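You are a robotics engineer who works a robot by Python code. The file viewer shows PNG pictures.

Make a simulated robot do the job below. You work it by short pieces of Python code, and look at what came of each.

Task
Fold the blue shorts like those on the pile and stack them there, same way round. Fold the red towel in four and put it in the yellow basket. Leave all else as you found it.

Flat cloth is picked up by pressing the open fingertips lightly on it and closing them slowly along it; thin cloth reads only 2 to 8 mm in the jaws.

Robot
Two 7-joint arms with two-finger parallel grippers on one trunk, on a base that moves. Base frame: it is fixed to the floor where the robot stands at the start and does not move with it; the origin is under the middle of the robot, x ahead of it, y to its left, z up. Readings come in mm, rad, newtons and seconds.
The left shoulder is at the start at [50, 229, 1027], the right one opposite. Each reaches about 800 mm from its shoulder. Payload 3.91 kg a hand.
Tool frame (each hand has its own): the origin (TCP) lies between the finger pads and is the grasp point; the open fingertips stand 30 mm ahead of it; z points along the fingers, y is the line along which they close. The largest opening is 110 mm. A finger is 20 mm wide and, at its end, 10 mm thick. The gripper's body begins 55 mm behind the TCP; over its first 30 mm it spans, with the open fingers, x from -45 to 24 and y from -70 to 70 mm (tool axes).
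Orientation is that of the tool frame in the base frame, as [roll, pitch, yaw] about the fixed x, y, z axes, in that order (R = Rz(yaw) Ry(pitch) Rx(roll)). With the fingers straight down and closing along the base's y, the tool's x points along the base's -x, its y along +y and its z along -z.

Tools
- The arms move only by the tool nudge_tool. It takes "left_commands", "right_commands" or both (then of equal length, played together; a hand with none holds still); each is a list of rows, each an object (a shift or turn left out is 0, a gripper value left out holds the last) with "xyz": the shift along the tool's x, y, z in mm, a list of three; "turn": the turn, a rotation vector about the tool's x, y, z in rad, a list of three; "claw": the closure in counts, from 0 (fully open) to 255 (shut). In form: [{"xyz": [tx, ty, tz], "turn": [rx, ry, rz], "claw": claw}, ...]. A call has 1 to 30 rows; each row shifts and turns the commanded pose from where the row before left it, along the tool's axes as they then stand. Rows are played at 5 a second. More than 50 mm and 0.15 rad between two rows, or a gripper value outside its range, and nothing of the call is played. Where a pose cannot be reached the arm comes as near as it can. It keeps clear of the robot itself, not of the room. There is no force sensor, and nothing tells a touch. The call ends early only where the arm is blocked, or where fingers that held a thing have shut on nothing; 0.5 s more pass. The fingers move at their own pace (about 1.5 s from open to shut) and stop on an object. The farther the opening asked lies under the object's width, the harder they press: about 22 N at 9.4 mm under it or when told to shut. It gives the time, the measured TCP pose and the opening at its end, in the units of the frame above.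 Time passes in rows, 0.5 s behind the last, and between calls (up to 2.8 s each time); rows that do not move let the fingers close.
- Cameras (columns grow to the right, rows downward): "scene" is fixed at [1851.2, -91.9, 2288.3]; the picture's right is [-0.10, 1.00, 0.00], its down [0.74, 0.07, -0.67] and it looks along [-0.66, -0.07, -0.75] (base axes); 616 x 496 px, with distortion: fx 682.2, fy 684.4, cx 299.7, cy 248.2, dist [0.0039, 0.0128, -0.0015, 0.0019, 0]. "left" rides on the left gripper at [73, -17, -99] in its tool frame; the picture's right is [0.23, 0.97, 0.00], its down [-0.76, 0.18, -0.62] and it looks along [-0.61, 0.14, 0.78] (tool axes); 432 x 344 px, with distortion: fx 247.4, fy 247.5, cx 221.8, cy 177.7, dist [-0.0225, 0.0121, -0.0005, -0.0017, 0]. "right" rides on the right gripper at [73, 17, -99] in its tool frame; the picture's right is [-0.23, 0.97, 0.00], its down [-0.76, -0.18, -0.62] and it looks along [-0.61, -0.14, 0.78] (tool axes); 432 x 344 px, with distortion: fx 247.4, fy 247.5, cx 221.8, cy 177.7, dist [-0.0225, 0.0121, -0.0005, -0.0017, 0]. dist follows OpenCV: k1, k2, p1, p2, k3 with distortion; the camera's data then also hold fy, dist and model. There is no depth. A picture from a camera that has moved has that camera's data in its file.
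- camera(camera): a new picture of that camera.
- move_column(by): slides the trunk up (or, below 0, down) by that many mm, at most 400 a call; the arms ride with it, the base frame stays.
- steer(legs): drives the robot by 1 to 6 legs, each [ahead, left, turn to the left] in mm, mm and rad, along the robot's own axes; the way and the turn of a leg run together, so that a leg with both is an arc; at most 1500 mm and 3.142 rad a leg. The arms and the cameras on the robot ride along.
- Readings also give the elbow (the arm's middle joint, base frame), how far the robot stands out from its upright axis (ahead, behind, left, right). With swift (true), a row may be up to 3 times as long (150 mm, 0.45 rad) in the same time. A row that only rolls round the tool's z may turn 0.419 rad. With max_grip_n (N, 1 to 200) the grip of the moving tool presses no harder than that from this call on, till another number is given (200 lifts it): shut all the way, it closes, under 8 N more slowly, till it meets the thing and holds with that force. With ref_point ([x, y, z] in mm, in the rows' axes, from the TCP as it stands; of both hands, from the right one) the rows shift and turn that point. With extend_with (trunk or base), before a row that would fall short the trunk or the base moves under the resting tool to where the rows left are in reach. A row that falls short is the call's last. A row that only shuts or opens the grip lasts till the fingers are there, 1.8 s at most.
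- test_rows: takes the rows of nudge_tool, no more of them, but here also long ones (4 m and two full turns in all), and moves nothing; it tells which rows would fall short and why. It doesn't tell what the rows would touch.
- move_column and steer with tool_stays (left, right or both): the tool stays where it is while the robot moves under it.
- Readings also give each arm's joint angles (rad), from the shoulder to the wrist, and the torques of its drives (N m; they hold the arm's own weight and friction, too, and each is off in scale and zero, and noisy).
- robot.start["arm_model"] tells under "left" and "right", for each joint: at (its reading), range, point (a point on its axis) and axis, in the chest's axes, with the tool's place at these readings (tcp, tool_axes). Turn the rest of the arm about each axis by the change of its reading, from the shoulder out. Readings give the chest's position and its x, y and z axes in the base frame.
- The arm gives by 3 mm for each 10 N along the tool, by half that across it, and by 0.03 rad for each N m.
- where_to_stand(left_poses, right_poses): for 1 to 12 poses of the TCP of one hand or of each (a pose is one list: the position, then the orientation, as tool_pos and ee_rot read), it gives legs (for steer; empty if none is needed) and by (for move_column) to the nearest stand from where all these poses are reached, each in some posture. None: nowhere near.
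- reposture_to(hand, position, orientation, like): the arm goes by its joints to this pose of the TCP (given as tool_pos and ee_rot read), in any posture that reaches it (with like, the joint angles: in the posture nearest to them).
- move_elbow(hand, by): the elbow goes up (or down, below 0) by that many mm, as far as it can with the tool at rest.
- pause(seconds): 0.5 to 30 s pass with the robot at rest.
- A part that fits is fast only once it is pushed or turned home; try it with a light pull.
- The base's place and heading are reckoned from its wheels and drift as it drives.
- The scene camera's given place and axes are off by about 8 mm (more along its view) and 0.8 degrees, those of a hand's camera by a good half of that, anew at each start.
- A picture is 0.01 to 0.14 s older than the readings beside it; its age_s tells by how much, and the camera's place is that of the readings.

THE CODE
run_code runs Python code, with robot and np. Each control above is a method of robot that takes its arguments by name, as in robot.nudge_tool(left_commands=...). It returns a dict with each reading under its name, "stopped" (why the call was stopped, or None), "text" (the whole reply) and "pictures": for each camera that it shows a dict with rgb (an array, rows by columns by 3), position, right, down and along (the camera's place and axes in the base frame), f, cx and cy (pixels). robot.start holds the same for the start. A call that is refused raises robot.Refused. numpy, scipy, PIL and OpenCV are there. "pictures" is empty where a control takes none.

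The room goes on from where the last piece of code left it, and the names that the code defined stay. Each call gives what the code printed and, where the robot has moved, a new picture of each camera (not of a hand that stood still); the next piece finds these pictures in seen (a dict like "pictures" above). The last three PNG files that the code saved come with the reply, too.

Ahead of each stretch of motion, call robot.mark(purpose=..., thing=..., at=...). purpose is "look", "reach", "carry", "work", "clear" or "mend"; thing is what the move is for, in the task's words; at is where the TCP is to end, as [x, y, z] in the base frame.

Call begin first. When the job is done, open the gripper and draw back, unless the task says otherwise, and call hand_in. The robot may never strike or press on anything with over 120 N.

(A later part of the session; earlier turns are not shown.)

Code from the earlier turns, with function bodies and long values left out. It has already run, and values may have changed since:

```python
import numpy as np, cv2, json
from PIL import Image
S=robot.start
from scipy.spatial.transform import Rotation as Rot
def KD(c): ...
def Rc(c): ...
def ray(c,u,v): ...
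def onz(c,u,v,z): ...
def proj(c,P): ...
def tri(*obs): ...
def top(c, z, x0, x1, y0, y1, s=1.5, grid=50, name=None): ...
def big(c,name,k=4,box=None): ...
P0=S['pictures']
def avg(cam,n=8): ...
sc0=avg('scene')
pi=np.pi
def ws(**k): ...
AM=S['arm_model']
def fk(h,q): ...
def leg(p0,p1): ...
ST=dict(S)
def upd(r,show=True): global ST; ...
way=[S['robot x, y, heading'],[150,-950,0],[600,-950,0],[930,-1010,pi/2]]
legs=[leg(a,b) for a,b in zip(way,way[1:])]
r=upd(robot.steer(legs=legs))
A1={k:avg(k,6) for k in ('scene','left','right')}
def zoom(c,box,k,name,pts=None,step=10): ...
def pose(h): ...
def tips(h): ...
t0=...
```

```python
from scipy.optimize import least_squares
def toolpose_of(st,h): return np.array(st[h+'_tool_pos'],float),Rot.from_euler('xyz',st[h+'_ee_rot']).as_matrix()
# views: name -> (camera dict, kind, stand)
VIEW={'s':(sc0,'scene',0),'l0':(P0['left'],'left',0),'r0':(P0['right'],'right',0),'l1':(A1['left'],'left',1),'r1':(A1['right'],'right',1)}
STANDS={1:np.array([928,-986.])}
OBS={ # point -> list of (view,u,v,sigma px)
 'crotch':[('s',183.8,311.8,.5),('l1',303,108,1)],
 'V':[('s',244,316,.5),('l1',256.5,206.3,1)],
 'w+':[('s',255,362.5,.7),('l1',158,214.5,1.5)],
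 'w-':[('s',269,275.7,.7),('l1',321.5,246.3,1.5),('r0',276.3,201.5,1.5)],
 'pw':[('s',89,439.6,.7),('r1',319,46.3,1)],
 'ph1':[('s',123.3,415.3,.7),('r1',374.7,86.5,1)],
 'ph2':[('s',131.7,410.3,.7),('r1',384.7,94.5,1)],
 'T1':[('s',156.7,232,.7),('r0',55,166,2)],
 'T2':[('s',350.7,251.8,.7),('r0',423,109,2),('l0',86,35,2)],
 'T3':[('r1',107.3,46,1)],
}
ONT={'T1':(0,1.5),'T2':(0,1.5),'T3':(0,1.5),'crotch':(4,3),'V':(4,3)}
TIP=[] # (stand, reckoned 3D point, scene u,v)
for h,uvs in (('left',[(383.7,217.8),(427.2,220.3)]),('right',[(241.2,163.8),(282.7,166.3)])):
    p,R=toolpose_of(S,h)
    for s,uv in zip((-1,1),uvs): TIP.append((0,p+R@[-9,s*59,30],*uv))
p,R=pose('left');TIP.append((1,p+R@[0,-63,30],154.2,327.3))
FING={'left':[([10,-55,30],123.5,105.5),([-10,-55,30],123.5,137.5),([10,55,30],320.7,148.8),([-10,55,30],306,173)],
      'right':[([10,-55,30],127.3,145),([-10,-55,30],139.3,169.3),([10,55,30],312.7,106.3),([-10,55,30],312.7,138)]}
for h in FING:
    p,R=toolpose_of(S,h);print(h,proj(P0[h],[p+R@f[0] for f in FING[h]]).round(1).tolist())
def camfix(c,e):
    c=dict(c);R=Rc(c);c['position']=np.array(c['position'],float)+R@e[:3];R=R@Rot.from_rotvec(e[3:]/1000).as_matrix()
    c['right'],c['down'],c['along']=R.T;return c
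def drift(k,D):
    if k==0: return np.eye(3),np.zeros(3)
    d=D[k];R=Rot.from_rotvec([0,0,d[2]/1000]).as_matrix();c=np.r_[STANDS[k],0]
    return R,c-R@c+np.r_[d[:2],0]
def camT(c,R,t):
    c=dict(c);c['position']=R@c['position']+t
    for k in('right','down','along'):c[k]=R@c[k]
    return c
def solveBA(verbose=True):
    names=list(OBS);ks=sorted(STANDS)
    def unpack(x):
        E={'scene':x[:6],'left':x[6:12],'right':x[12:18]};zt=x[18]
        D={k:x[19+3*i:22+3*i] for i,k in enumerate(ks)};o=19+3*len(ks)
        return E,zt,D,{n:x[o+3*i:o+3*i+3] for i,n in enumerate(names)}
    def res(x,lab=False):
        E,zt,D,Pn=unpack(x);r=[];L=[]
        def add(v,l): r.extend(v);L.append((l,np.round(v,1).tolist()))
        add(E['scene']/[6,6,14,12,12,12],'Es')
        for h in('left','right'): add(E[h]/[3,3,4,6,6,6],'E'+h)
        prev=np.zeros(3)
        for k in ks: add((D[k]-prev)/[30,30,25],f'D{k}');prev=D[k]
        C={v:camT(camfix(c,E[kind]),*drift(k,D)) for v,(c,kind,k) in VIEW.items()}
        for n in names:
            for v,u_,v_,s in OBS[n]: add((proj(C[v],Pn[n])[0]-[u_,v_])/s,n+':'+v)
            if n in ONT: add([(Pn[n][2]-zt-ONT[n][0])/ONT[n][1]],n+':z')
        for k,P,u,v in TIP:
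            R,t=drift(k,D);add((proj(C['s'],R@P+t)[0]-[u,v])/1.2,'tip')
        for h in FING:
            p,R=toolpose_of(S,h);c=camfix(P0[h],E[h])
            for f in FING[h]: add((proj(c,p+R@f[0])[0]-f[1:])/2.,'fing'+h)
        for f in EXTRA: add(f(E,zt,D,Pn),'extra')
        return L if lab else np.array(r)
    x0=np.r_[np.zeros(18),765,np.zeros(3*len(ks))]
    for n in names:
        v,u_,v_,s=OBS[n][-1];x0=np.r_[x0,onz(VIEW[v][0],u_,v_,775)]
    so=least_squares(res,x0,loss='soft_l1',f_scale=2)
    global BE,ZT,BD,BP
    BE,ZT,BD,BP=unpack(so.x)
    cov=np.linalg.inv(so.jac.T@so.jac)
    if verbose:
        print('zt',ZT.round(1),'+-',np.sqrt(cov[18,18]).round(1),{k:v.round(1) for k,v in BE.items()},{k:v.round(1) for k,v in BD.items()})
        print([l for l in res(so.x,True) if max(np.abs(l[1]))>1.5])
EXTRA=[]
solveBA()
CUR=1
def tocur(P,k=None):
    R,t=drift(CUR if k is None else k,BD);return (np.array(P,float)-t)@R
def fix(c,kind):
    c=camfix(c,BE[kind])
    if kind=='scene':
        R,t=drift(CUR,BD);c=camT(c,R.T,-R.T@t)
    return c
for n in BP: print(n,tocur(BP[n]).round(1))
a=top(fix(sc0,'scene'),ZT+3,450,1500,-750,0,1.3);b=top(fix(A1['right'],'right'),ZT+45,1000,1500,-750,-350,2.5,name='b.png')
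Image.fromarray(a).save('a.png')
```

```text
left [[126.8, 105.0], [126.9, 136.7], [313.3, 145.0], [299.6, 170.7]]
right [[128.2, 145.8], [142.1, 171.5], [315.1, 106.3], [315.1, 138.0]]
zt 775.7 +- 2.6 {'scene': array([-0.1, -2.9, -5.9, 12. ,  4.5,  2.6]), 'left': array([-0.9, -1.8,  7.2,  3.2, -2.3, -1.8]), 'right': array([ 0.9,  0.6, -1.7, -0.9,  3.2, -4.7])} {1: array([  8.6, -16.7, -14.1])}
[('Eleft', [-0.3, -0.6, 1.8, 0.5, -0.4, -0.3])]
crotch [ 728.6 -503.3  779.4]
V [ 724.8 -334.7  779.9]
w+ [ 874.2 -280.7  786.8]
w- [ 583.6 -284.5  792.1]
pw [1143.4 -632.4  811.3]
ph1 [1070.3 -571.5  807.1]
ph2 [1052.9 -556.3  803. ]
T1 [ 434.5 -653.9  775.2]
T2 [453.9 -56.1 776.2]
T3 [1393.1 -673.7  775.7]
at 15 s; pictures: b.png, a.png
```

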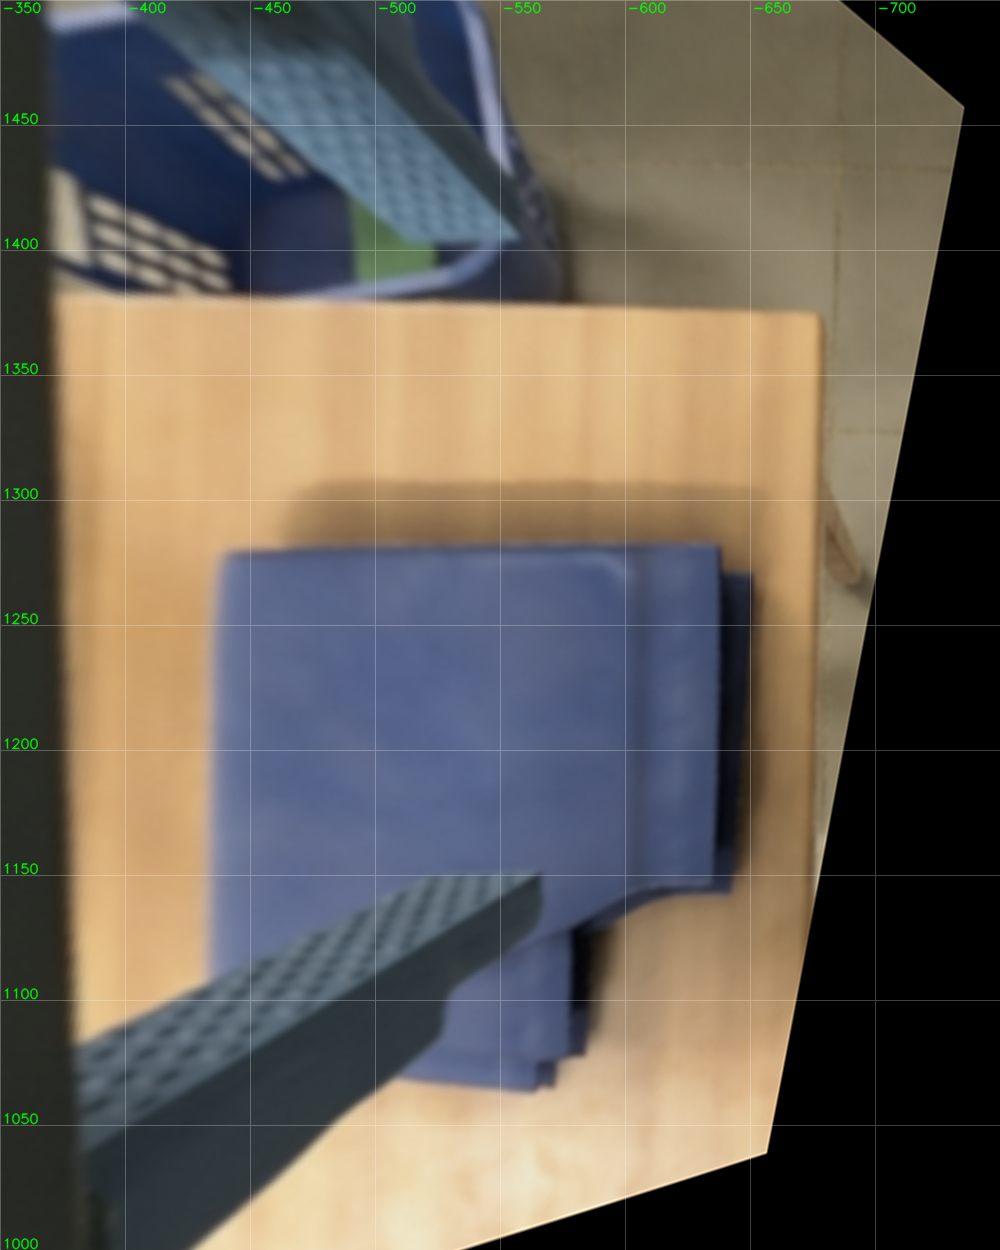

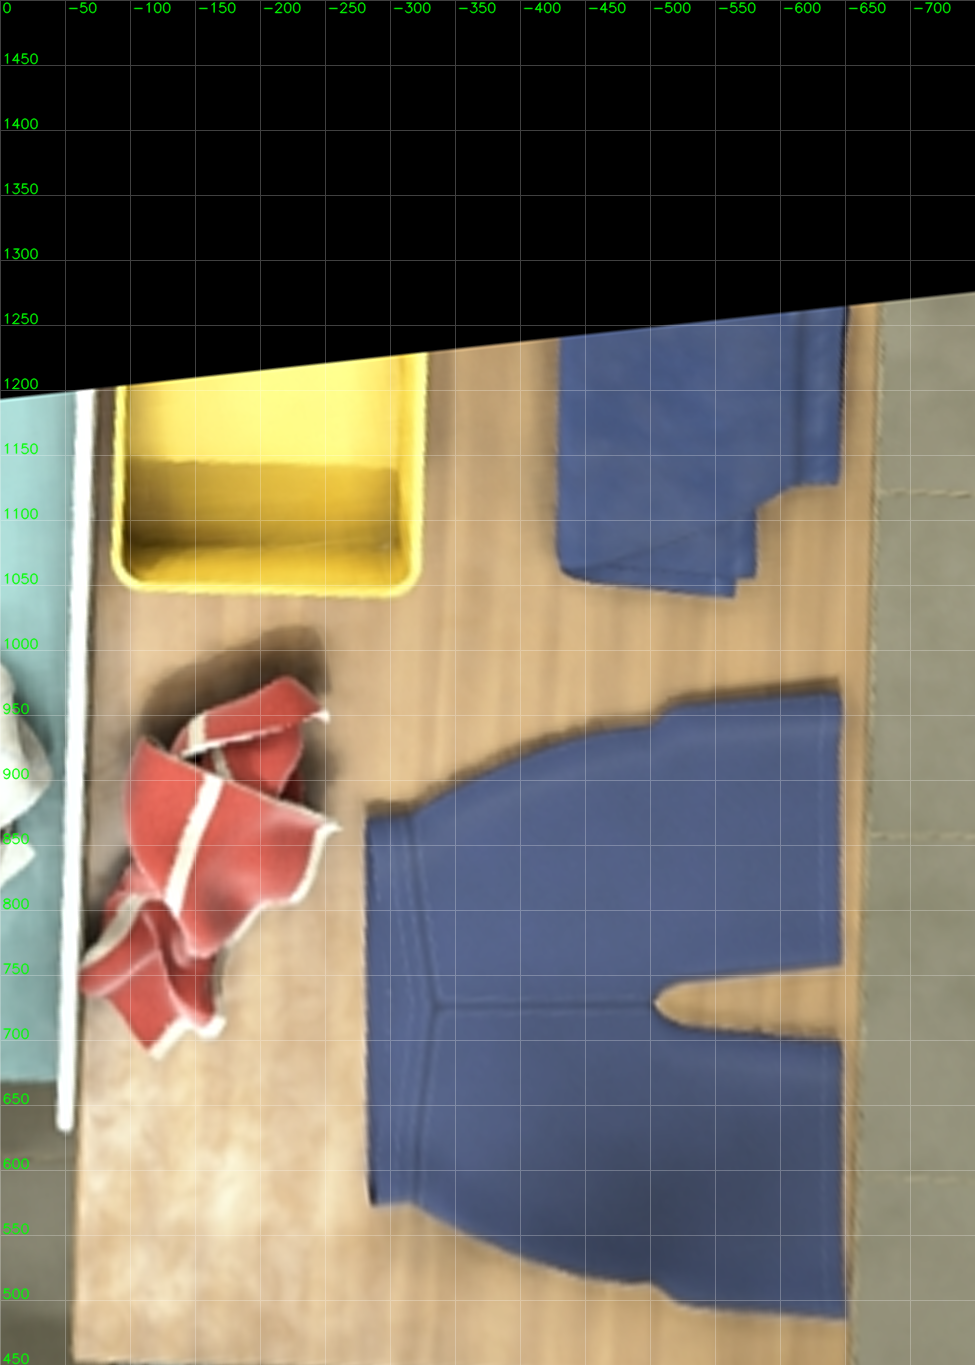

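```python
def Rz(a): return Rot.from_rotvec([0,0,a]).as_matrix()
def Rdown(yaw,tilt=0,toward=0):
    # fingers down, tool x at heading yaw; then fingers leaned by tilt to point toward heading 'toward'
    R=Rz(yaw)@np.diag([1.,-1,-1]);ax=np.array([np.sin(toward),-np.cos(toward),0])
    return Rot.from_rotvec(ax*tilt).as_matrix()@R
def ik(h,P,R,base,q0,cz=1026.5,it=60):
    B=Rz(base[2]);Pl=B.T@(np.array(P)-[base[0],base[1],cz]);Rl=B.T@R;q=np.array(q0,float);rg=np.array(AM[h]['range'])
    for _ in range(it):
        p,Rr,pts,ax=fk(h,q);e=np.r_[(Pl-p)/300,Rot.from_matrix(Rl@Rr.T).as_rotvec()]
        if np.linalg.norm(e)<1e-4:break
        J=np.r_[np.cross(ax,p-pts).T/300,ax.T];dq=J.T@np.linalg.solve(J@J.T+1e-3*np.eye(6),e)
        q=np.clip(q+dq*min(1,.15/np.abs(dq).max()),rg[:,0],rg[:,1])
    p,Rr,pts,ax=fk(h,q);W=lambda x:(x@B.T+[base[0],base[1],cz])
    return q,np.linalg.norm(Pl-p),np.linalg.norm(Rot.from_matrix(Rl@Rr.T).as_rotvec()),W(np.array([pts[1],pts[3],pts[5],p]))
def segd(A,B):
    f=lambda X:np.concatenate([np.linspace(X[i],X[i+1],15) for i in range(len(X)-1)])
    a,b=f(A),f(B);return np.linalg.norm(a[:,None]-b[None],axis=2).min()
def sim(seq,ql=None,qr=None):
    ql=ST['left_joint angles'] if ql is None else ql;qr=ST['right_joint angles'] if qr is None else qr
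    for item in seq:
        base,L,Rr=item[:3];cz=item[3] if len(item)>3 else 1026.5
        ql,e1,a1,A=ik('left',*L,base,ql,cz,150);qr,e2,a2,B=ik('right',*Rr,base,qr,cz,150)
        print('L',ql.round(2),round(e1),round(a1,2),'R',qr.round(2),round(e2),round(a2,2),'sep',segd(A,B).round(),'elb',A[1].round(),B[1].round())
d=np.radians
b0=[1037,-870,d(140)];b1=[877,-870,d(140)]
sim([(b0,([780,-620,930],Rdown(d(25))),([900,-340,930],Rdown(d(-65)))),
     (b0,([945,-620,806],Rdown(d(90))),([855,-300,806],Rdown(d(-90)))),
     (b0,([826,-620,960],Rdown(d(90))),([811,-300,890],Rdown(d(-90)))),
     (b1,([666,-620,960],Rdown(d(90))),([651,-300,890],Rdown(d(-90)))),
     (b1,([520,-620,825],Rdown(d(90),d(30),0)),([608,-300,825],Rdown(d(-90),d(25),0)))])
```

```text
L [ 1.95  0.21 -1.66  1.8  -1.21  1.48 -0.45] 0 0.0 R [-0.55  2.38  0.43  1.78  2.21 -1.22  0.92] 0 0.0 sep 305.0 elb [ 604. -863. 1140.] [1176. -416. 1213.]
L [ 1.94 -0.29 -1.87  1.82 -1.3   1.11  1.12] 0 0.0 R [-0.94  2.53  0.41  1.54  2.24 -0.94  1.27] 0 0.0 sep 198.0 elb [ 710. -755. 1125.] [1088. -390. 1164.]
L [ 2.1   0.11 -1.67  1.79 -1.06  1.43  0.74] 0 0.0 R [-0.92  2.57  0.61  1.38  2.25 -1.21  1.27] 0 0.0 sep 295.0 elb [ 637. -852. 1182.] [1079. -398. 1175.]
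L [ 2.1   0.11 -1.67  1.79 -1.06  1.43  0.74] 0 0.0 R [-0.92  2.57  0.61  1.38  2.25 -1.21  1.27] 0 0.0 sep 295.0 elb [ 477. -852. 1182.] [ 919. -398. 1175.]
L [ 1.61  0.44 -1.75  1.49 -0.99  1.35  0.06] 0 0.0 R [-1.15  2.57  0.85  0.92  2.07 -1.64  1.29] 136 0.32 sep 437.0 elb [ 397. -916. 1035.] [ 895. -382. 1124.]
at 15 s; pictures: none, as the robot has not moved
```

```python
rng=np.random.default_rng(0)
def branches(h,P,R,base,n=80,cz=1026.5):
    rg=np.array(AM[h]['range']);out=[]
    for i in range(n):
        q,e,a,A=ik(h,P,R,base,rng.uniform(rg[:,0],rg[:,1]),cz,150)
        if e<1 and a<.01: out.append((min((q-rg[:,0]).min(),(rg[:,1]-q).min()),q,A[1]))
    out.sort(key=lambda t:-t[0]);return out
for m,q,el in branches('right',[855,-300,806],Rdown(d(-90)),b0)[:22]: print(round(m,2),q.round(2),el.round())
```

```text
0.59 [ 1.67  0.94 -1.81  1.54  1.63 -1.41  1.46] [1148. -352. 1042.]
0.49 [ 1.5   0.95 -1.57  1.54 -1.61  1.52 -1.68] [1151. -352. 1013.]
0.34 [ 1.26  0.93 -1.21  1.54 -1.76  1.67 -1.7 ] [1149. -357.  971.]
0.34 [ 1.26  0.92 -1.21  1.54 -1.76  1.67 -1.7 ] [1149. -357.  971.]
0.32 [ 1.22  0.92 -1.16  1.54 -1.79  1.69 -1.7 ] [1148. -358.  964.]
0.29 [ 1.97  0.84 -2.27  1.54  1.87 -1.2   1.42] [1131. -361. 1100.]
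0.28 [ 1.98  0.84 -2.28  1.54  1.87 -1.19  1.42] [1130. -361. 1101.]
0.25 [ 1.13  0.89 -1.02  1.54 -1.86  1.76 -1.72] [1145. -362.  947.]
0.18 [ 1.03  0.84 -0.86  1.54 -1.94  1.83 -1.74] [1139. -369.  926.]
0.12 [-1.03  2.4   0.62  1.54  2.04 -1.06  1.36] [1112. -373. 1134.]
0.07 [ 0.92  0.76 -0.67  1.54 -2.07  1.93 -1.79] [1128. -380.  898.]
0.07 [ 2.1   0.75 -2.5   1.54  2.02 -1.08  1.37] [1114. -372. 1131.]
0.05 [-0.95  2.52  0.43  1.54  2.22 -0.95  1.28] [1091. -388. 1161.]
0.01 [ 0.86  0.7  -0.55  1.54 -2.16  2.   -1.84] [1118. -389.  881.]
0.01 [ 0.86  0.7  -0.55  1.54 -2.17  2.   -1.84] [1118. -390.  881.]
0.0 [ 1.   -0.38  0.81  1.54 -0.97 -2.01  0.05] [ 886. -576.  880.]
0.0 [ 2.13 -0.23  2.57  1.54  0.81  0.89 -3.  ] [ 903. -538. 1174.]
0.0 [ 1.98 -0.4   2.28  1.54 -2.01 -1.08 -0.02] [ 868. -569. 1129.]
0.0 [ 2.13 -0.23  2.57  1.54 -2.33 -0.89  0.14] [ 902. -538. 1174.]
0.0 [ 0.86  0.69 -0.54  1.54 -2.18  2.01 -1.84] [1117. -390.  879.]
0.0 [ 2.13  0.71 -2.57  1.54 -1.07  1.04 -1.8 ] [1108. -376. 1140.]
0.0 [ 2.13  0.71 -2.57  1.54 -1.07  1.04 -1.8 ] [1108. -376. 1140.]
at 15 s; pictures: none, as the robot has not moved
```

```python
qn=[1.67,0.94,-1.81,1.54,1.63,-1.41,1.46]
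b1=[857,-870,d(140)]
sim([(b0,([780,-620,930],Rdown(d(25))),([855,-300,900],Rdown(d(-90)))),
     (b0,([945,-620,806],Rdown(d(90))),([855,-300,806],Rdown(d(-90)))),
     (b0,([846,-620,950],Rdown(d(90))),([821,-300,880],Rdown(d(-90)))),
     (b1,([666,-620,950],Rdown(d(90))),([641,-300,880],Rdown(d(-90)))),
     (b1,([520,-620,825],Rdown(d(90),d(30),0)),([608,-300,825],Rdown(d(-90),d(25),0)))],qr=qn)
robot.mark(purpose='reach',thing='blue shorts',at=[996,-388,1019])
r=upd(robot.steer(legs=[leg(ST['robot x, y, heading'],b0)]));print(r['text'][-300:])
```

```text
L [ 1.95  0.21 -1.66  1.8  -1.21  1.48 -0.45] 0 0.0 R [ 1.83  0.94 -1.75  1.52  1.72 -1.61  1.45] 0 0.0 sep 329.0 elb [ 604. -863. 1140.] [1150. -356. 1074.]
L [ 1.94 -0.29 -1.87  1.82 -1.3   1.11  1.12] 0 0.0 R [ 1.67  0.94 -1.81  1.54  1.64 -1.41  1.46] 0 0.0 sep 204.0 elb [ 710. -755. 1125.] [1148. -352. 1042.]
L [ 2.1   0.06 -1.67  1.81 -1.07  1.4   0.8 ] 0 0.0 R [ 1.78  0.83 -1.75  1.42  1.71 -1.56  1.45] 0 0.0 sep 295.0 elb [ 645. -840. 1181.] [1116. -356. 1069.]
L [ 2.1   0.06 -1.67  1.81 -1.07  1.4   0.8 ] 0 0.0 R [ 1.78  0.83 -1.75  1.42  1.71 -1.56  1.45] 0 0.0 sep 295.0 elb [ 465. -840. 1181.] [ 936. -356. 1069.]
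L [ 1.61  0.43 -1.75  1.54 -1.    1.32  0.12] 0 0.0 R [ 1.65  0.4  -1.89  0.88  1.7  -1.82  1.31] 0 0.0 sep 330.0 elb [ 378. -913. 1036.] [ 809. -395. 1044.]
stopped: None t 17.3
left [626.9, -630.9, 968.3] [-3.138, 0.0, -0.7] gap 109.9
right [999.0, -393.2, 1018.8] [3.136, 0.002, -0.707] gap 109.9
base [1035.6, -878.5, 2.444] chest [1039.5, -875.8, 1026.5]
ht_elbow: [1295.1, -449.1, 1191.0]
trunk travel left (down, up): [-247.0, 256.0]
robot x, y, heading: [1035.6, -878.5, 2.444]
stands out: [520.0, 300.0, 400.0, 560.0]
chest position: [1039.5, -875.8, 1026.5]
chest axes: [[-0.7652, 0.6438, -0.0006], [-0.6438, -0.7652, 0.0002], [-0.0004, 0.0005, 1.0]]
at 17 s; pictures: scene, right, left
```

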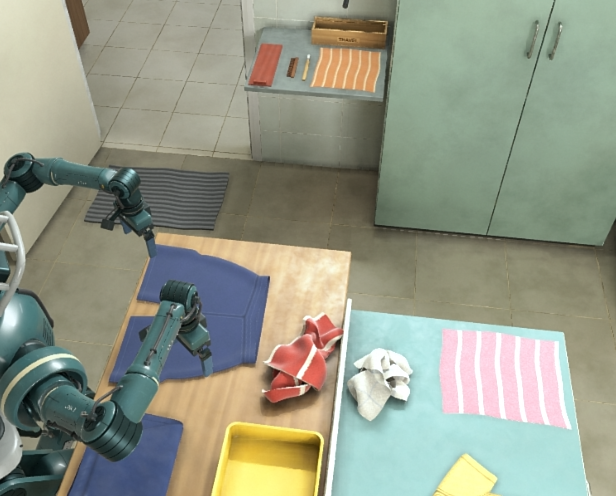

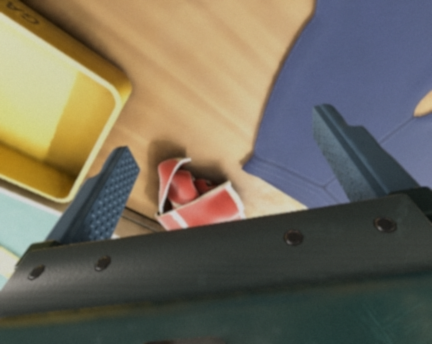

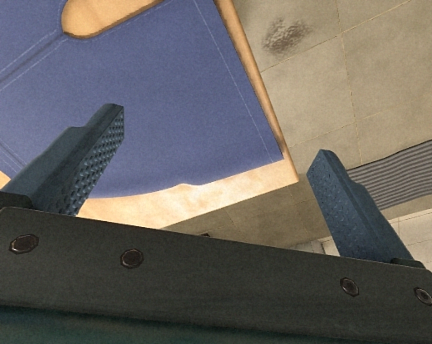

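```python
A2={k:avg(k,6) for k in ('scene','left','right')};S2=dict(ST)
big(A2['right'],'r.png',4);big(A2['left'],'l.png',4)
zoom(A2['scene'],(100,220,280,400),8,'z.png',proj(fix(A2['scene'],'scene'),np.r_[tips('left'),tips('right')]))
```

```text
at 17 s; pictures: r.png, l.png, z.png
```

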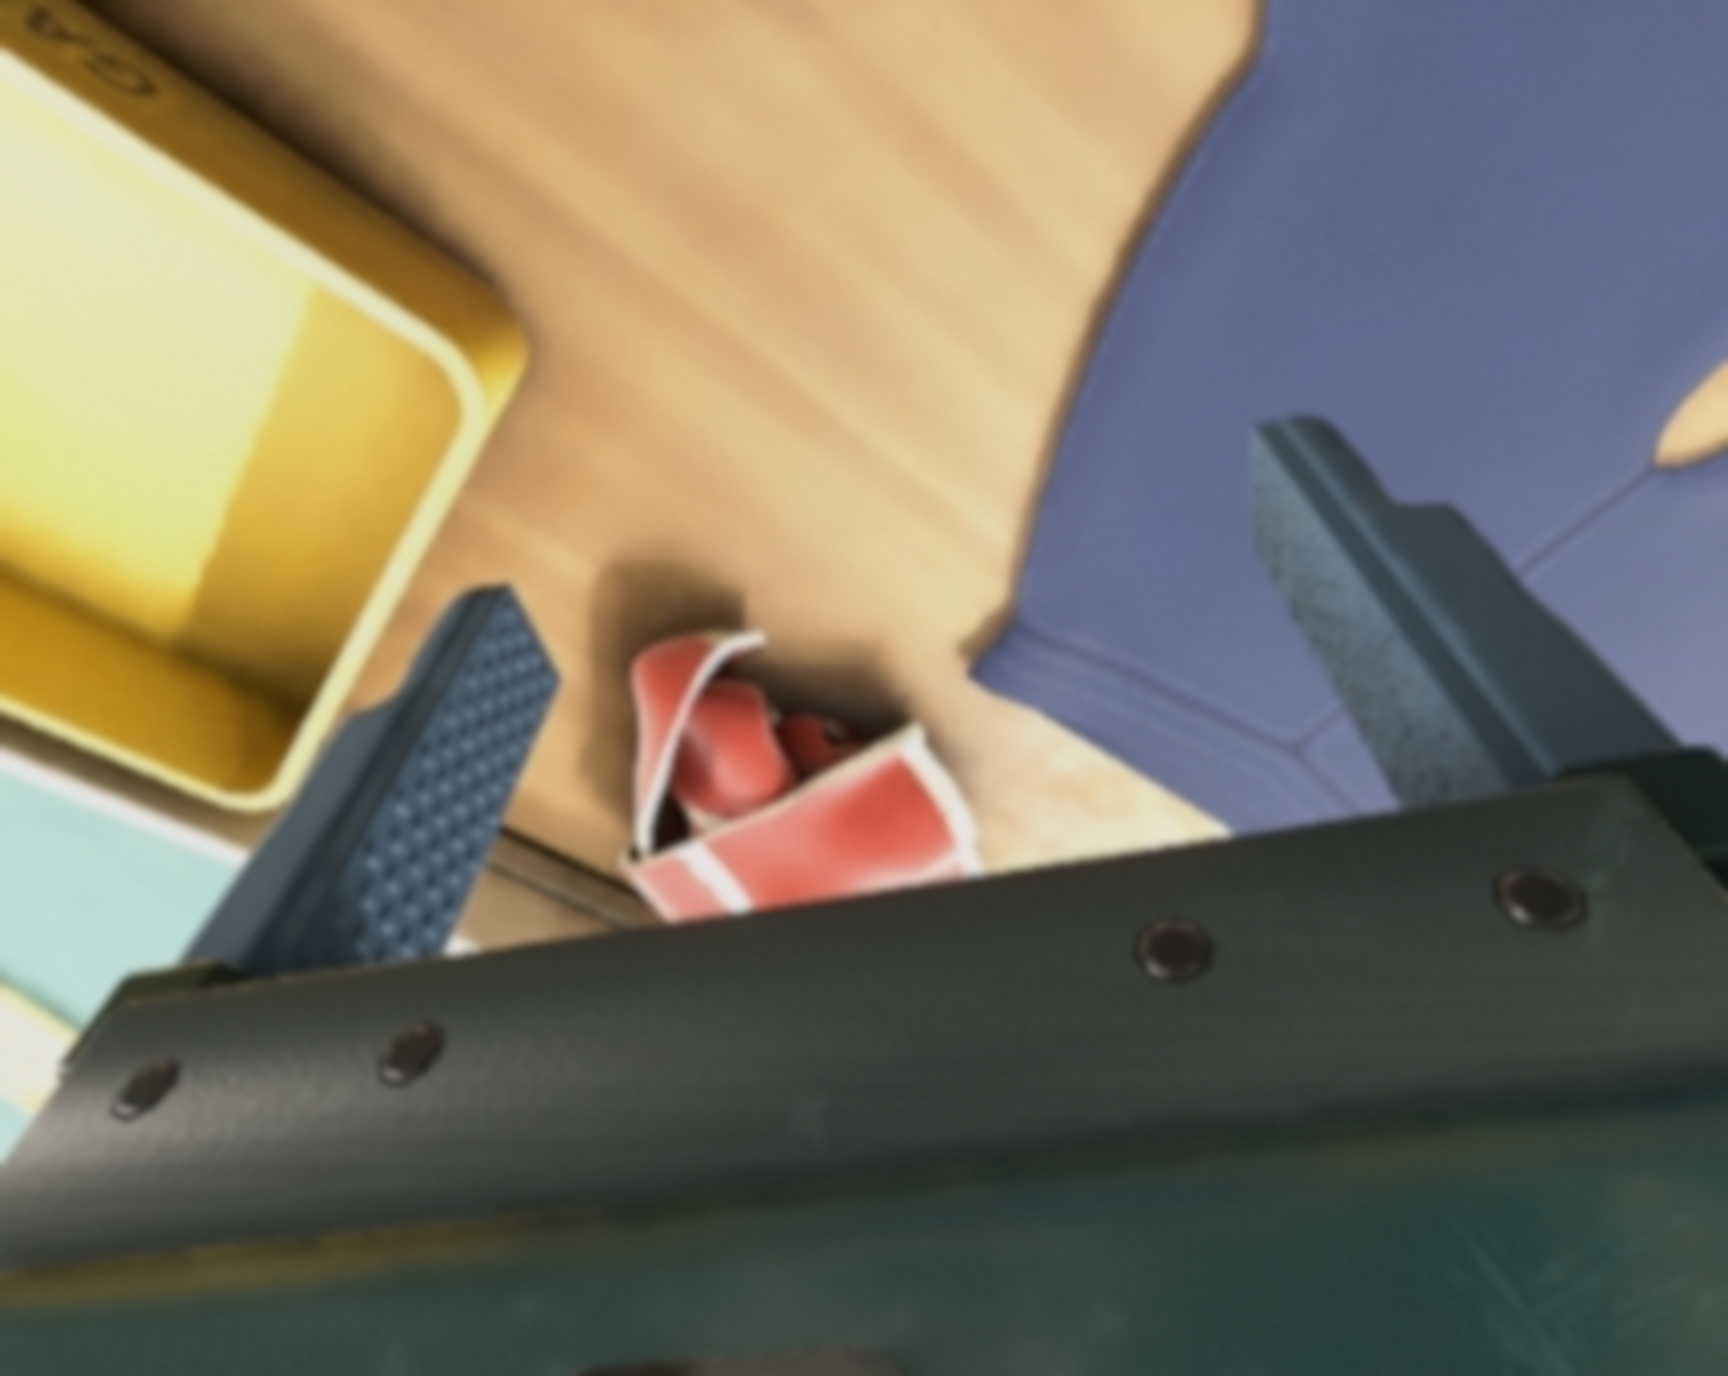

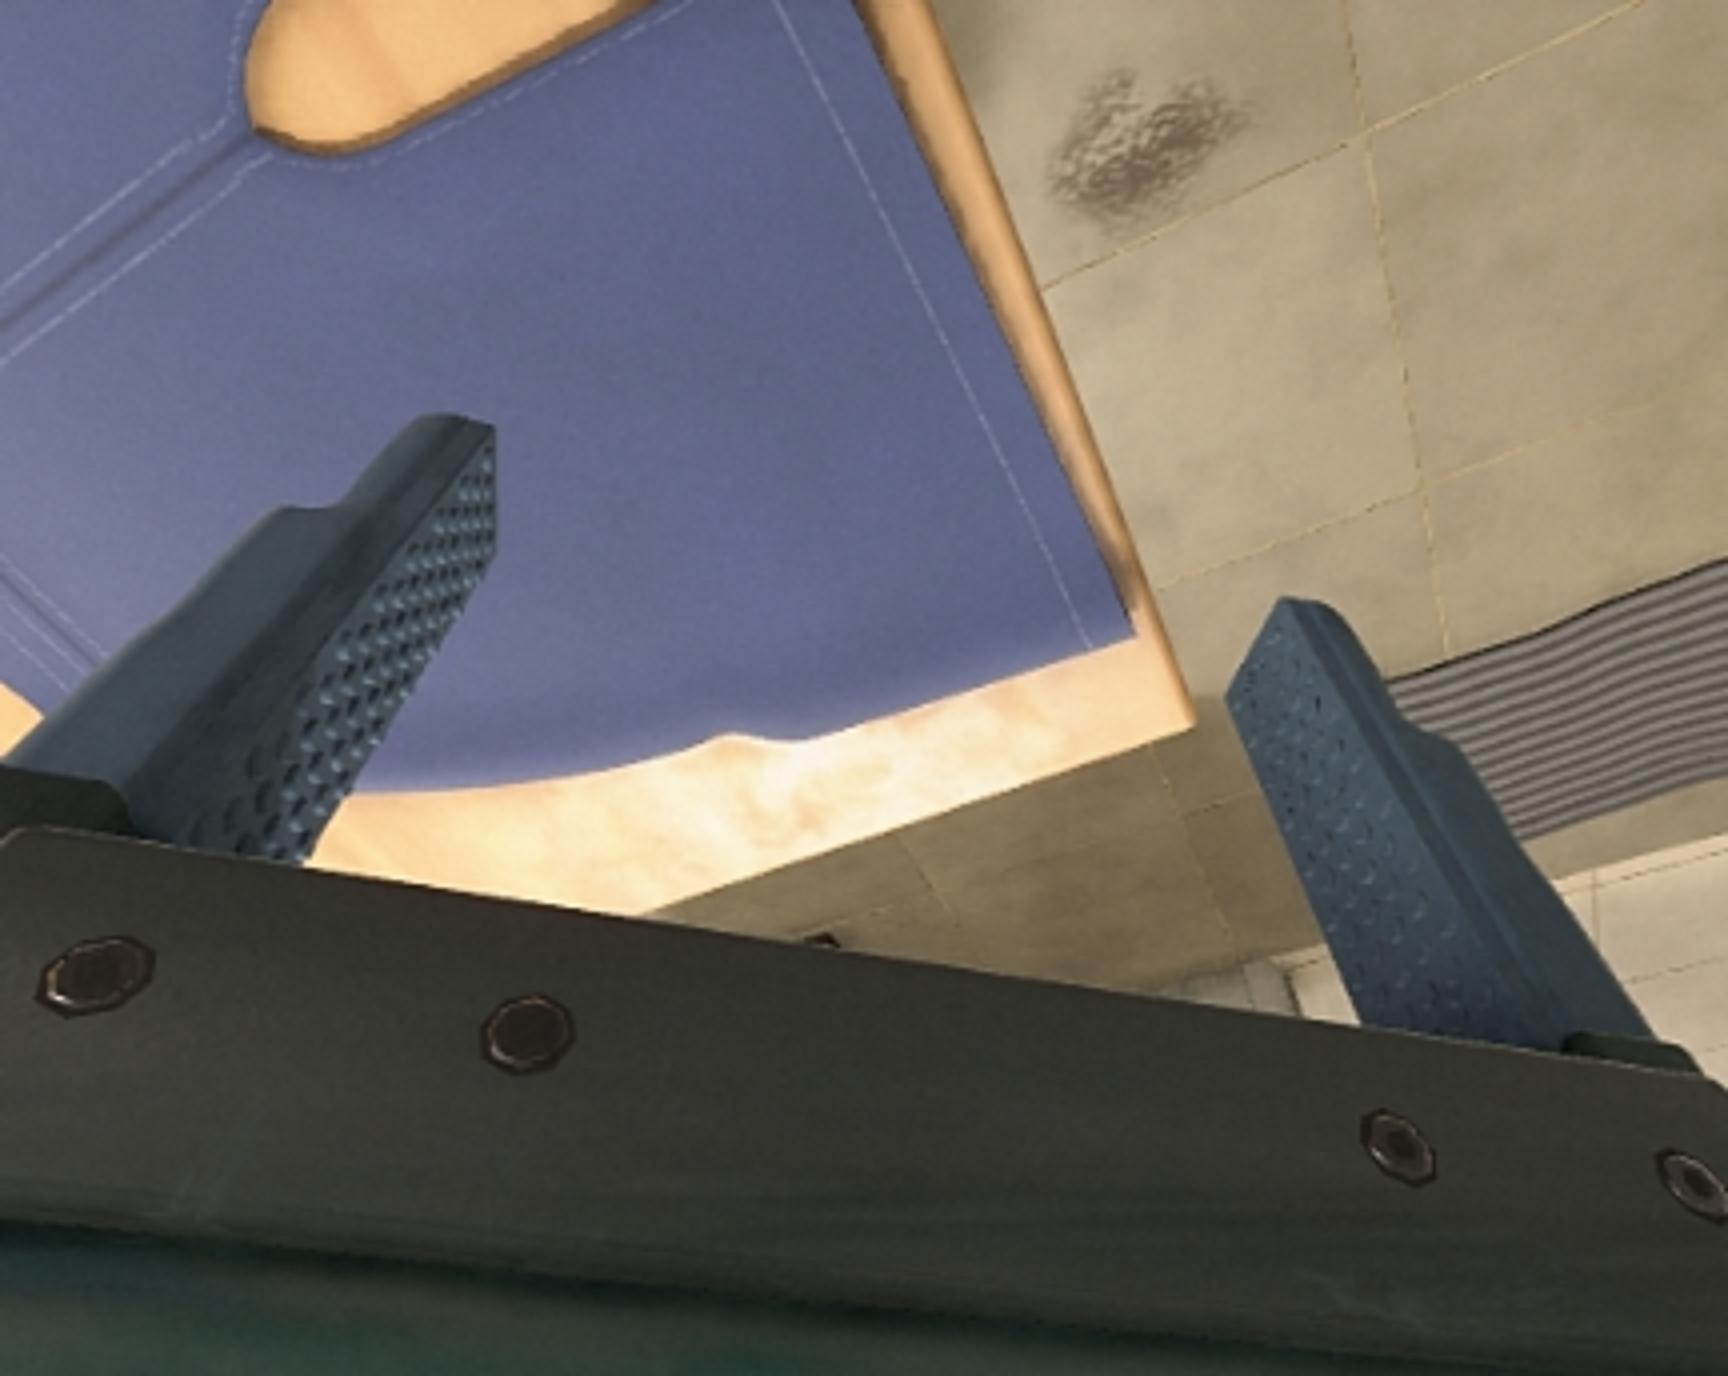

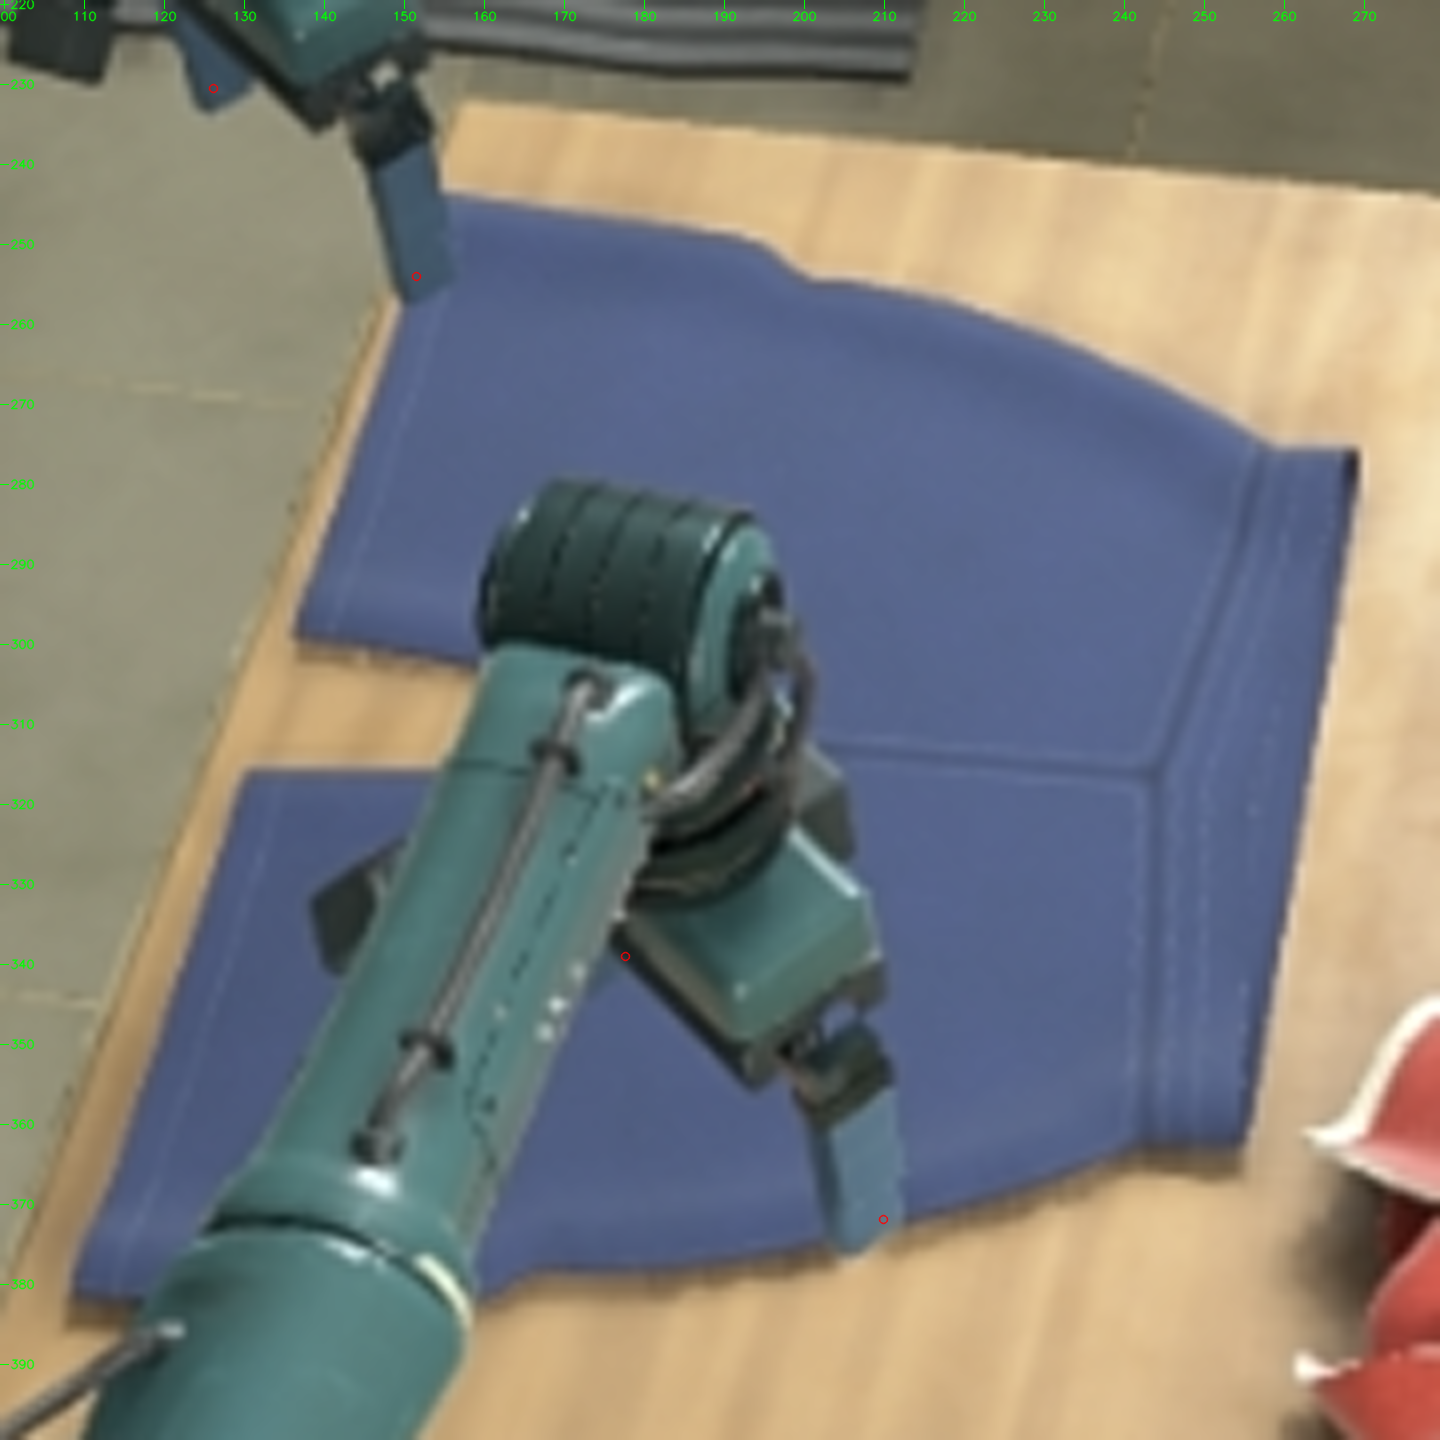

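```python
VIEW['l2']=(A2['left'],'left',2);VIEW['r2']=(A2['right'],'right',2);STANDS[2]=np.array([928,-986.])
f4=lambda x,y:((x+.5)/4-.5,(y+.5)/4-.5)
OBS['crotch']+=[('l2',*f4(254,130),1),('r2',*f4(1657,464),1)]
OBS['V']+=[('r2',*f4(1297,750),1)]
OBS['w+']+=[('r2',*f4(970,677),1.5)]
OBS['T1']+=[('l2',*f4(1190,728),1)]
OBS['h-']=[('s',152.6,243.5,.7),('l2',*f4(1138,636),1)]
OBS['tA']=[('s',262.5,360.8,.7),('r2',*f4(920,724),1.5)]
OBS['tB']=[('s',261.5,390,.7),('r2',*f4(764,636),1.5)]
p,R=pose('left');TIP.append((2,p+R@[0,-63,30],153.3,256.3));TIP.append((2,p+R@[0,56,30],128.3,232))
p,R=pose('right');TIP.append((2,p+R@[0,-63,30],208.7,375.2))
solveBA();CUR=2
for n in BP: print(n,tocur(BP[n]).round(1))
c=fix(sc0,'scene')
for n,uv,z in [('h+',(108.3,381.5),8),('h+ side',(120,382),8),('hin+',(130,315.7),8),('hin-',(136,299),8),('w+ side',(248,362.5),10)]: print(n,onz(c,*uv,ZT+z).round(1))
```

```text
zt 777.8 +- 2.2 {'scene': array([ 0.3, -4. , -7.8, 11.8,  4.4,  3.9]), 'left': array([-1.2, -2.1,  7.5,  0.3, -0.6, -5.6]), 'right': array([ 0.8,  0.8, -1.8,  1. ,  4.4, -9.6])} {1: array([  5.7, -16.7, -19.5]), 2: array([  5.2, -18.8, -26. ])}
[('Eleft', [-0.4, -0.7, 1.9, 0.0, -0.1, -0.9]), ('Eright', [0.3, 0.3, -0.4, 0.2, 0.7, -1.6])]
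crotch [ 728.2 -503.5  783.7]
V [ 721.  -334.8  782.1]
w+ [ 869.1 -279.5  788.3]
w- [ 578.2 -286.   792.4]
pw [1141.3 -629.6  809.9]
ph1 [1067.3 -569.4  805.6]
ph2 [1049.7 -554.3  801.4]
T1 [ 435.  -656.5  777.2]
T2 [446.5 -59.2 777.7]
T3 [1391.2 -668.7  777.8]
h- [ 495.7 -652.3  793.4]
tA [ 876.7 -258.3  808. ]
tB [ 950.4 -249.4  793.4]
h+ [ 969.4 -641.9  785.8]
h+ side [ 967.2 -611.9  785.8]
hin+ [ 760.8 -646.1  785.8]
hin- [ 702.3 -645.9  785.8]
w+ side [ 871.8 -297.7  787.8]
at 17 s; pictures: none, as the robot has not moved
```

```python
from scipy.spatial.transform import Slerp
from scipy.interpolate import PchipInterpolator
CMD={};GAP={'left':110.,'right':110.}
def sync(*hs):
    for h in hs or ('left','right'): CMD[h]=pose(h)
def claw(g): return int(np.clip(round(255*(1-g/110)),0,255))
def plan(L=None,R=None,v=40,w=.13,ease=True,n=None):
    """L,R: lists of (pos,R,gap) waypoints (None = keep); equal counts if both. returns dense pose lists"""
    H={h:W for h,W in (('left',L),('right',R)) if W}
    K={}
    for h,W in H.items():
        P=[CMD[h][0]];Q=[CMD[h][1]];G=[GAP[h]]
        for wp in W:
            wp=list(wp)+[None]*(3-len(wp))
            P.append(P[-1] if wp[0] is None else np.array(wp[0],float));Q.append(Q[-1] if wp[1] is None else wp[1]);G.append(G[-1] if wp[2] is None else wp[2])
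        K[h]=(np.array(P),Rot.from_matrix(np.array(Q)),np.array(G,float))
    m=len(next(iter(H.values())))
    dur=np.array([max(max(np.linalg.norm(P[i+1]-P[i])/v,(Q[i].inv()*Q[i+1]).magnitude()/w,.3) for P,Q,G in K.values()) for i in range(m)])
    T=np.r_[0,np.cumsum(dur)]
    N=n or int(np.ceil(T[-1]))+(1 if ease else 0)
    while True:
        wts=np.ones(N)
        if ease and N>2: wts[0]=wts[-1]=.5
        ts=np.minimum(np.cumsum(wts)/wts.sum()*T[-1],T[-1]);out={};ok=True
        for h,(P,Q,G) in K.items():
            Ps=PchipInterpolator(T,P)(ts);Qs=Slerp(T,Q)(ts).as_matrix();Gs=np.interp(ts,T,G)
            out[h]=list(zip(Ps,Qs,Gs))
            for r_ in torows(h,out[h]):
                if np.linalg.norm(r_['xyz'])>49.5 or np.linalg.norm(r_['turn'])>.148: ok=False
        if ok: return out
        N+=1
def torows(h,seq):
    p,R=CMD[h];rows=[]
    for P,Q,g in seq:
        rows.append({'xyz':[float(x) for x in R.T@(P-p)],'turn':[float(x) for x in Rot.from_matrix(R.T@Q).as_rotvec()],'claw':claw(g)});p,R=P,Q
    return rows
def test(pl):
    r=robot.test_rows(**{h+'_commands':torows(h,s)[:30] for h,s in pl.items()});print(len(next(iter(pl.values()))),'rows; test:',r['text']);return r
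def play(pl,**kw):
    N=len(next(iter(pl.values())))
    for i in range(0,N,30):
        part={h:s[i:i+30] for h,s in pl.items()}
        r=robot.nudge_tool(**{h+'_commands':torows(h,s) for h,s in part.items()},**kw);upd(r,False)
        for h,s in part.items(): CMD[h]=(s[-1][0].copy(),s[-1][1].copy());GAP[h]=float(s[-1][2])
        extra=[l for l in r['text'].split('\n') if l.split(':')[0] not in S]
        if extra: print(extra)
        if r['stopped'] or any('short' in l for l in extra): print('STOP',r['stopped']);break
    for h in pl:
        p,R=pose(h);print(h,p,'err',(p-CMD[h][0]).round(1),Rot.from_matrix(R@CMD[h][1].T).as_rotvec().round(3),'gap',ST[h+'_finger_gap'],'q',ST[h+'_joint angles'],'tq',ST[h+'_joint torques'])
    print('t',ST['time_s'],'chest',ST['chest position'])
    return r
def rpy(R): return [float(x) for x in Rot.from_matrix(R).as_euler('xyz')]
AX=d(1.9)
RW=Rdown(d(-90)+AX);RH=Rdown(d(90)+AX)
robot.mark(purpose='reach',thing='blue shorts',at=[853,-298,808])
try:
    r=upd(robot.reposture_to(hand='right',position=[853,-305,930],orientation=rpy(RW),like=[1.83,0.94,-1.75,1.52,1.72,-1.61,1.45]));print(r['text'])
except robot.Refused as e: print('refused',e)
```

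```text
stopped: None t 21.5
left [627.2, -631.1, 968.6] [-3.138, 0.0, -0.7] gap 109.9
right [852.6, -305.1, 930.1] [-3.142, -0.003, -1.541] gap 109.9
base [1035.6, -878.6, 2.444] chest [1039.6, -876.3, 1026.4]
time_s: 21.5
left_tool_pos: [627.2, -631.1, 968.6]
left_ee_rot: [-3.138, 0.0, -0.7]
left_finger_gap: 109.9
left_joint angles: [1.881, 0.422, -1.581, 1.527, -1.29, 1.695, -2.019]
left_joint torques: [20.0, 0.42, 5.16, -0.91, 0.11, -0.2, -0.05]
left_elbow: [572.0, -924.1, 1114.8]
right_tool_pos: [852.6, -305.1, 930.1]
right_ee_rot: [-3.142, -0.003, -1.541]
right_finger_gap: 109.9
right_joint angles: [1.929, 0.895, -1.806, 1.473, 1.789, -1.641, 1.401]
right_joint torques: [12.62, -2.26, 6.18, -1.46, -0.11, -0.07, 0.03]
right_elbow: [1146.1, -366.0, 1094.9]
trunk travel left (down, up): [-247.0, 256.0]
robot x, y, heading: [1035.6, -878.6, 2.444]
stands out: [570.0, 300.0, 400.0, 530.0]
chest position: [1039.6, -876.3, 1026.4]
chest axes: [[-0.765, 0.644, -0.0001], [-0.644, -0.765, -0.0001], [-0.0001, 0.0, 1.0]]
at 22 s; pictures: scene, right
```

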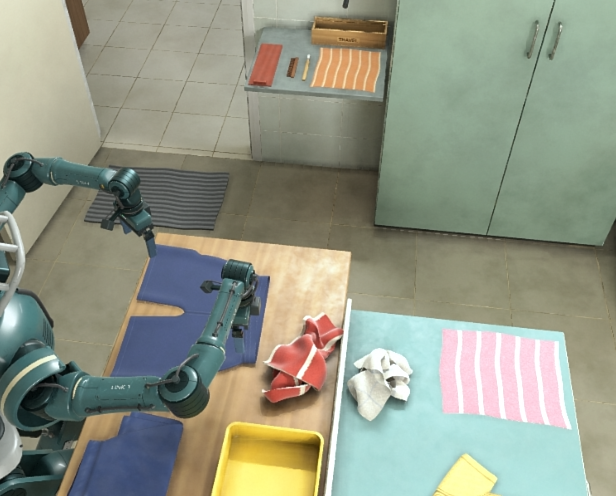

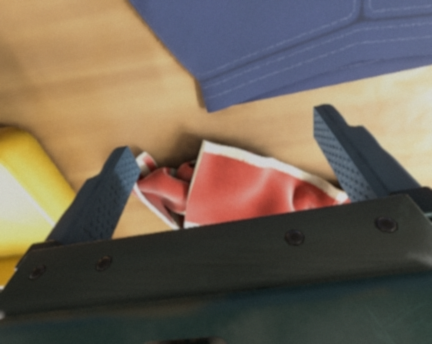

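```python
A3=avg('right',4)
sync()
pl=plan(L=[([860,-625,900],Rdown(d(60)),70),([950,-623,840],RH,52)],R=[([853,-300,880],RW,70),([853,-298,840],RW,52)])
r=test(pl)
```

```text
19 rows; test: every row is in reach
at 22 s; pictures: scene
```

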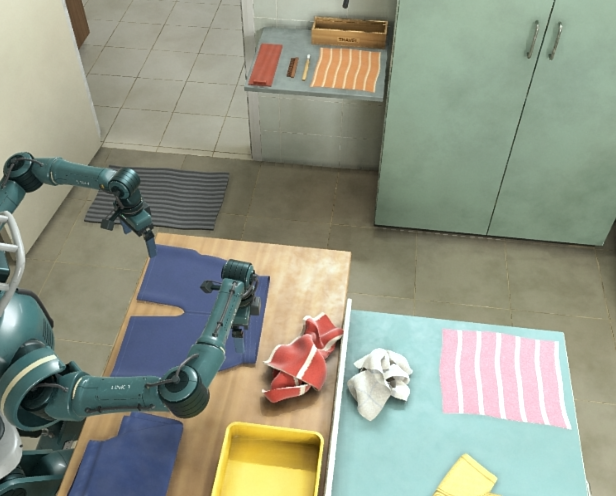

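```python
robot.mark(purpose='reach',thing='blue shorts',at=[950,-623,808])
r=play(pl)
def both(name='h.png',k=2,n=3,cams=('left','right')):
    global HC
    HC={h:avg(h,n) for h in cams}
    im=np.concatenate([HC[h]['rgb'][:280] for h in cams],1)
    Image.fromarray(im).resize((im.shape[1]*k,im.shape[0]*k),Image.BICUBIC).save(name)
both()
a=top(fix(HC['left'],'left'),ZT+8,880,1030,-700,-550,5,grid=10);b=top(fix(HC['right'],'right'),ZT+8,780,930,-370,-220,5,grid=10)
Image.fromarray(np.concatenate([a,b],1)).save('t.png')
```

```text
["left joints allow a turn about the tool's z of: [2.443, -1.396]", "right joints allow a turn about the tool's z of: [1.571, -4.363]"]
left [ 950.1 -622.3  840.1] err [0.1 0.7 0.1] [-0.002 -0.006  0.002] gap 51.1 q [2.032, -0.278, -1.822, 1.81, -1.185, 1.121, 1.105] tq [12.65, 4.44, 4.53, -1.3, 0.03, -0.27, -0.03]
right [ 853.2 -297.7  839.2] err [ 0.2  0.3 -0.8] [ 0.002 -0.     0.005] gap 51.4 q [1.758, 0.918, -1.84, 1.497, 1.691, -1.461, 1.391] tq [13.16, -1.18, 6.6, -0.81, -0.04, 0.01, -0.04]
t 25.9 chest [1039.2, -876.4, 1027.2]
at 26 s; pictures: scene, right, left, h.png, t.png
```

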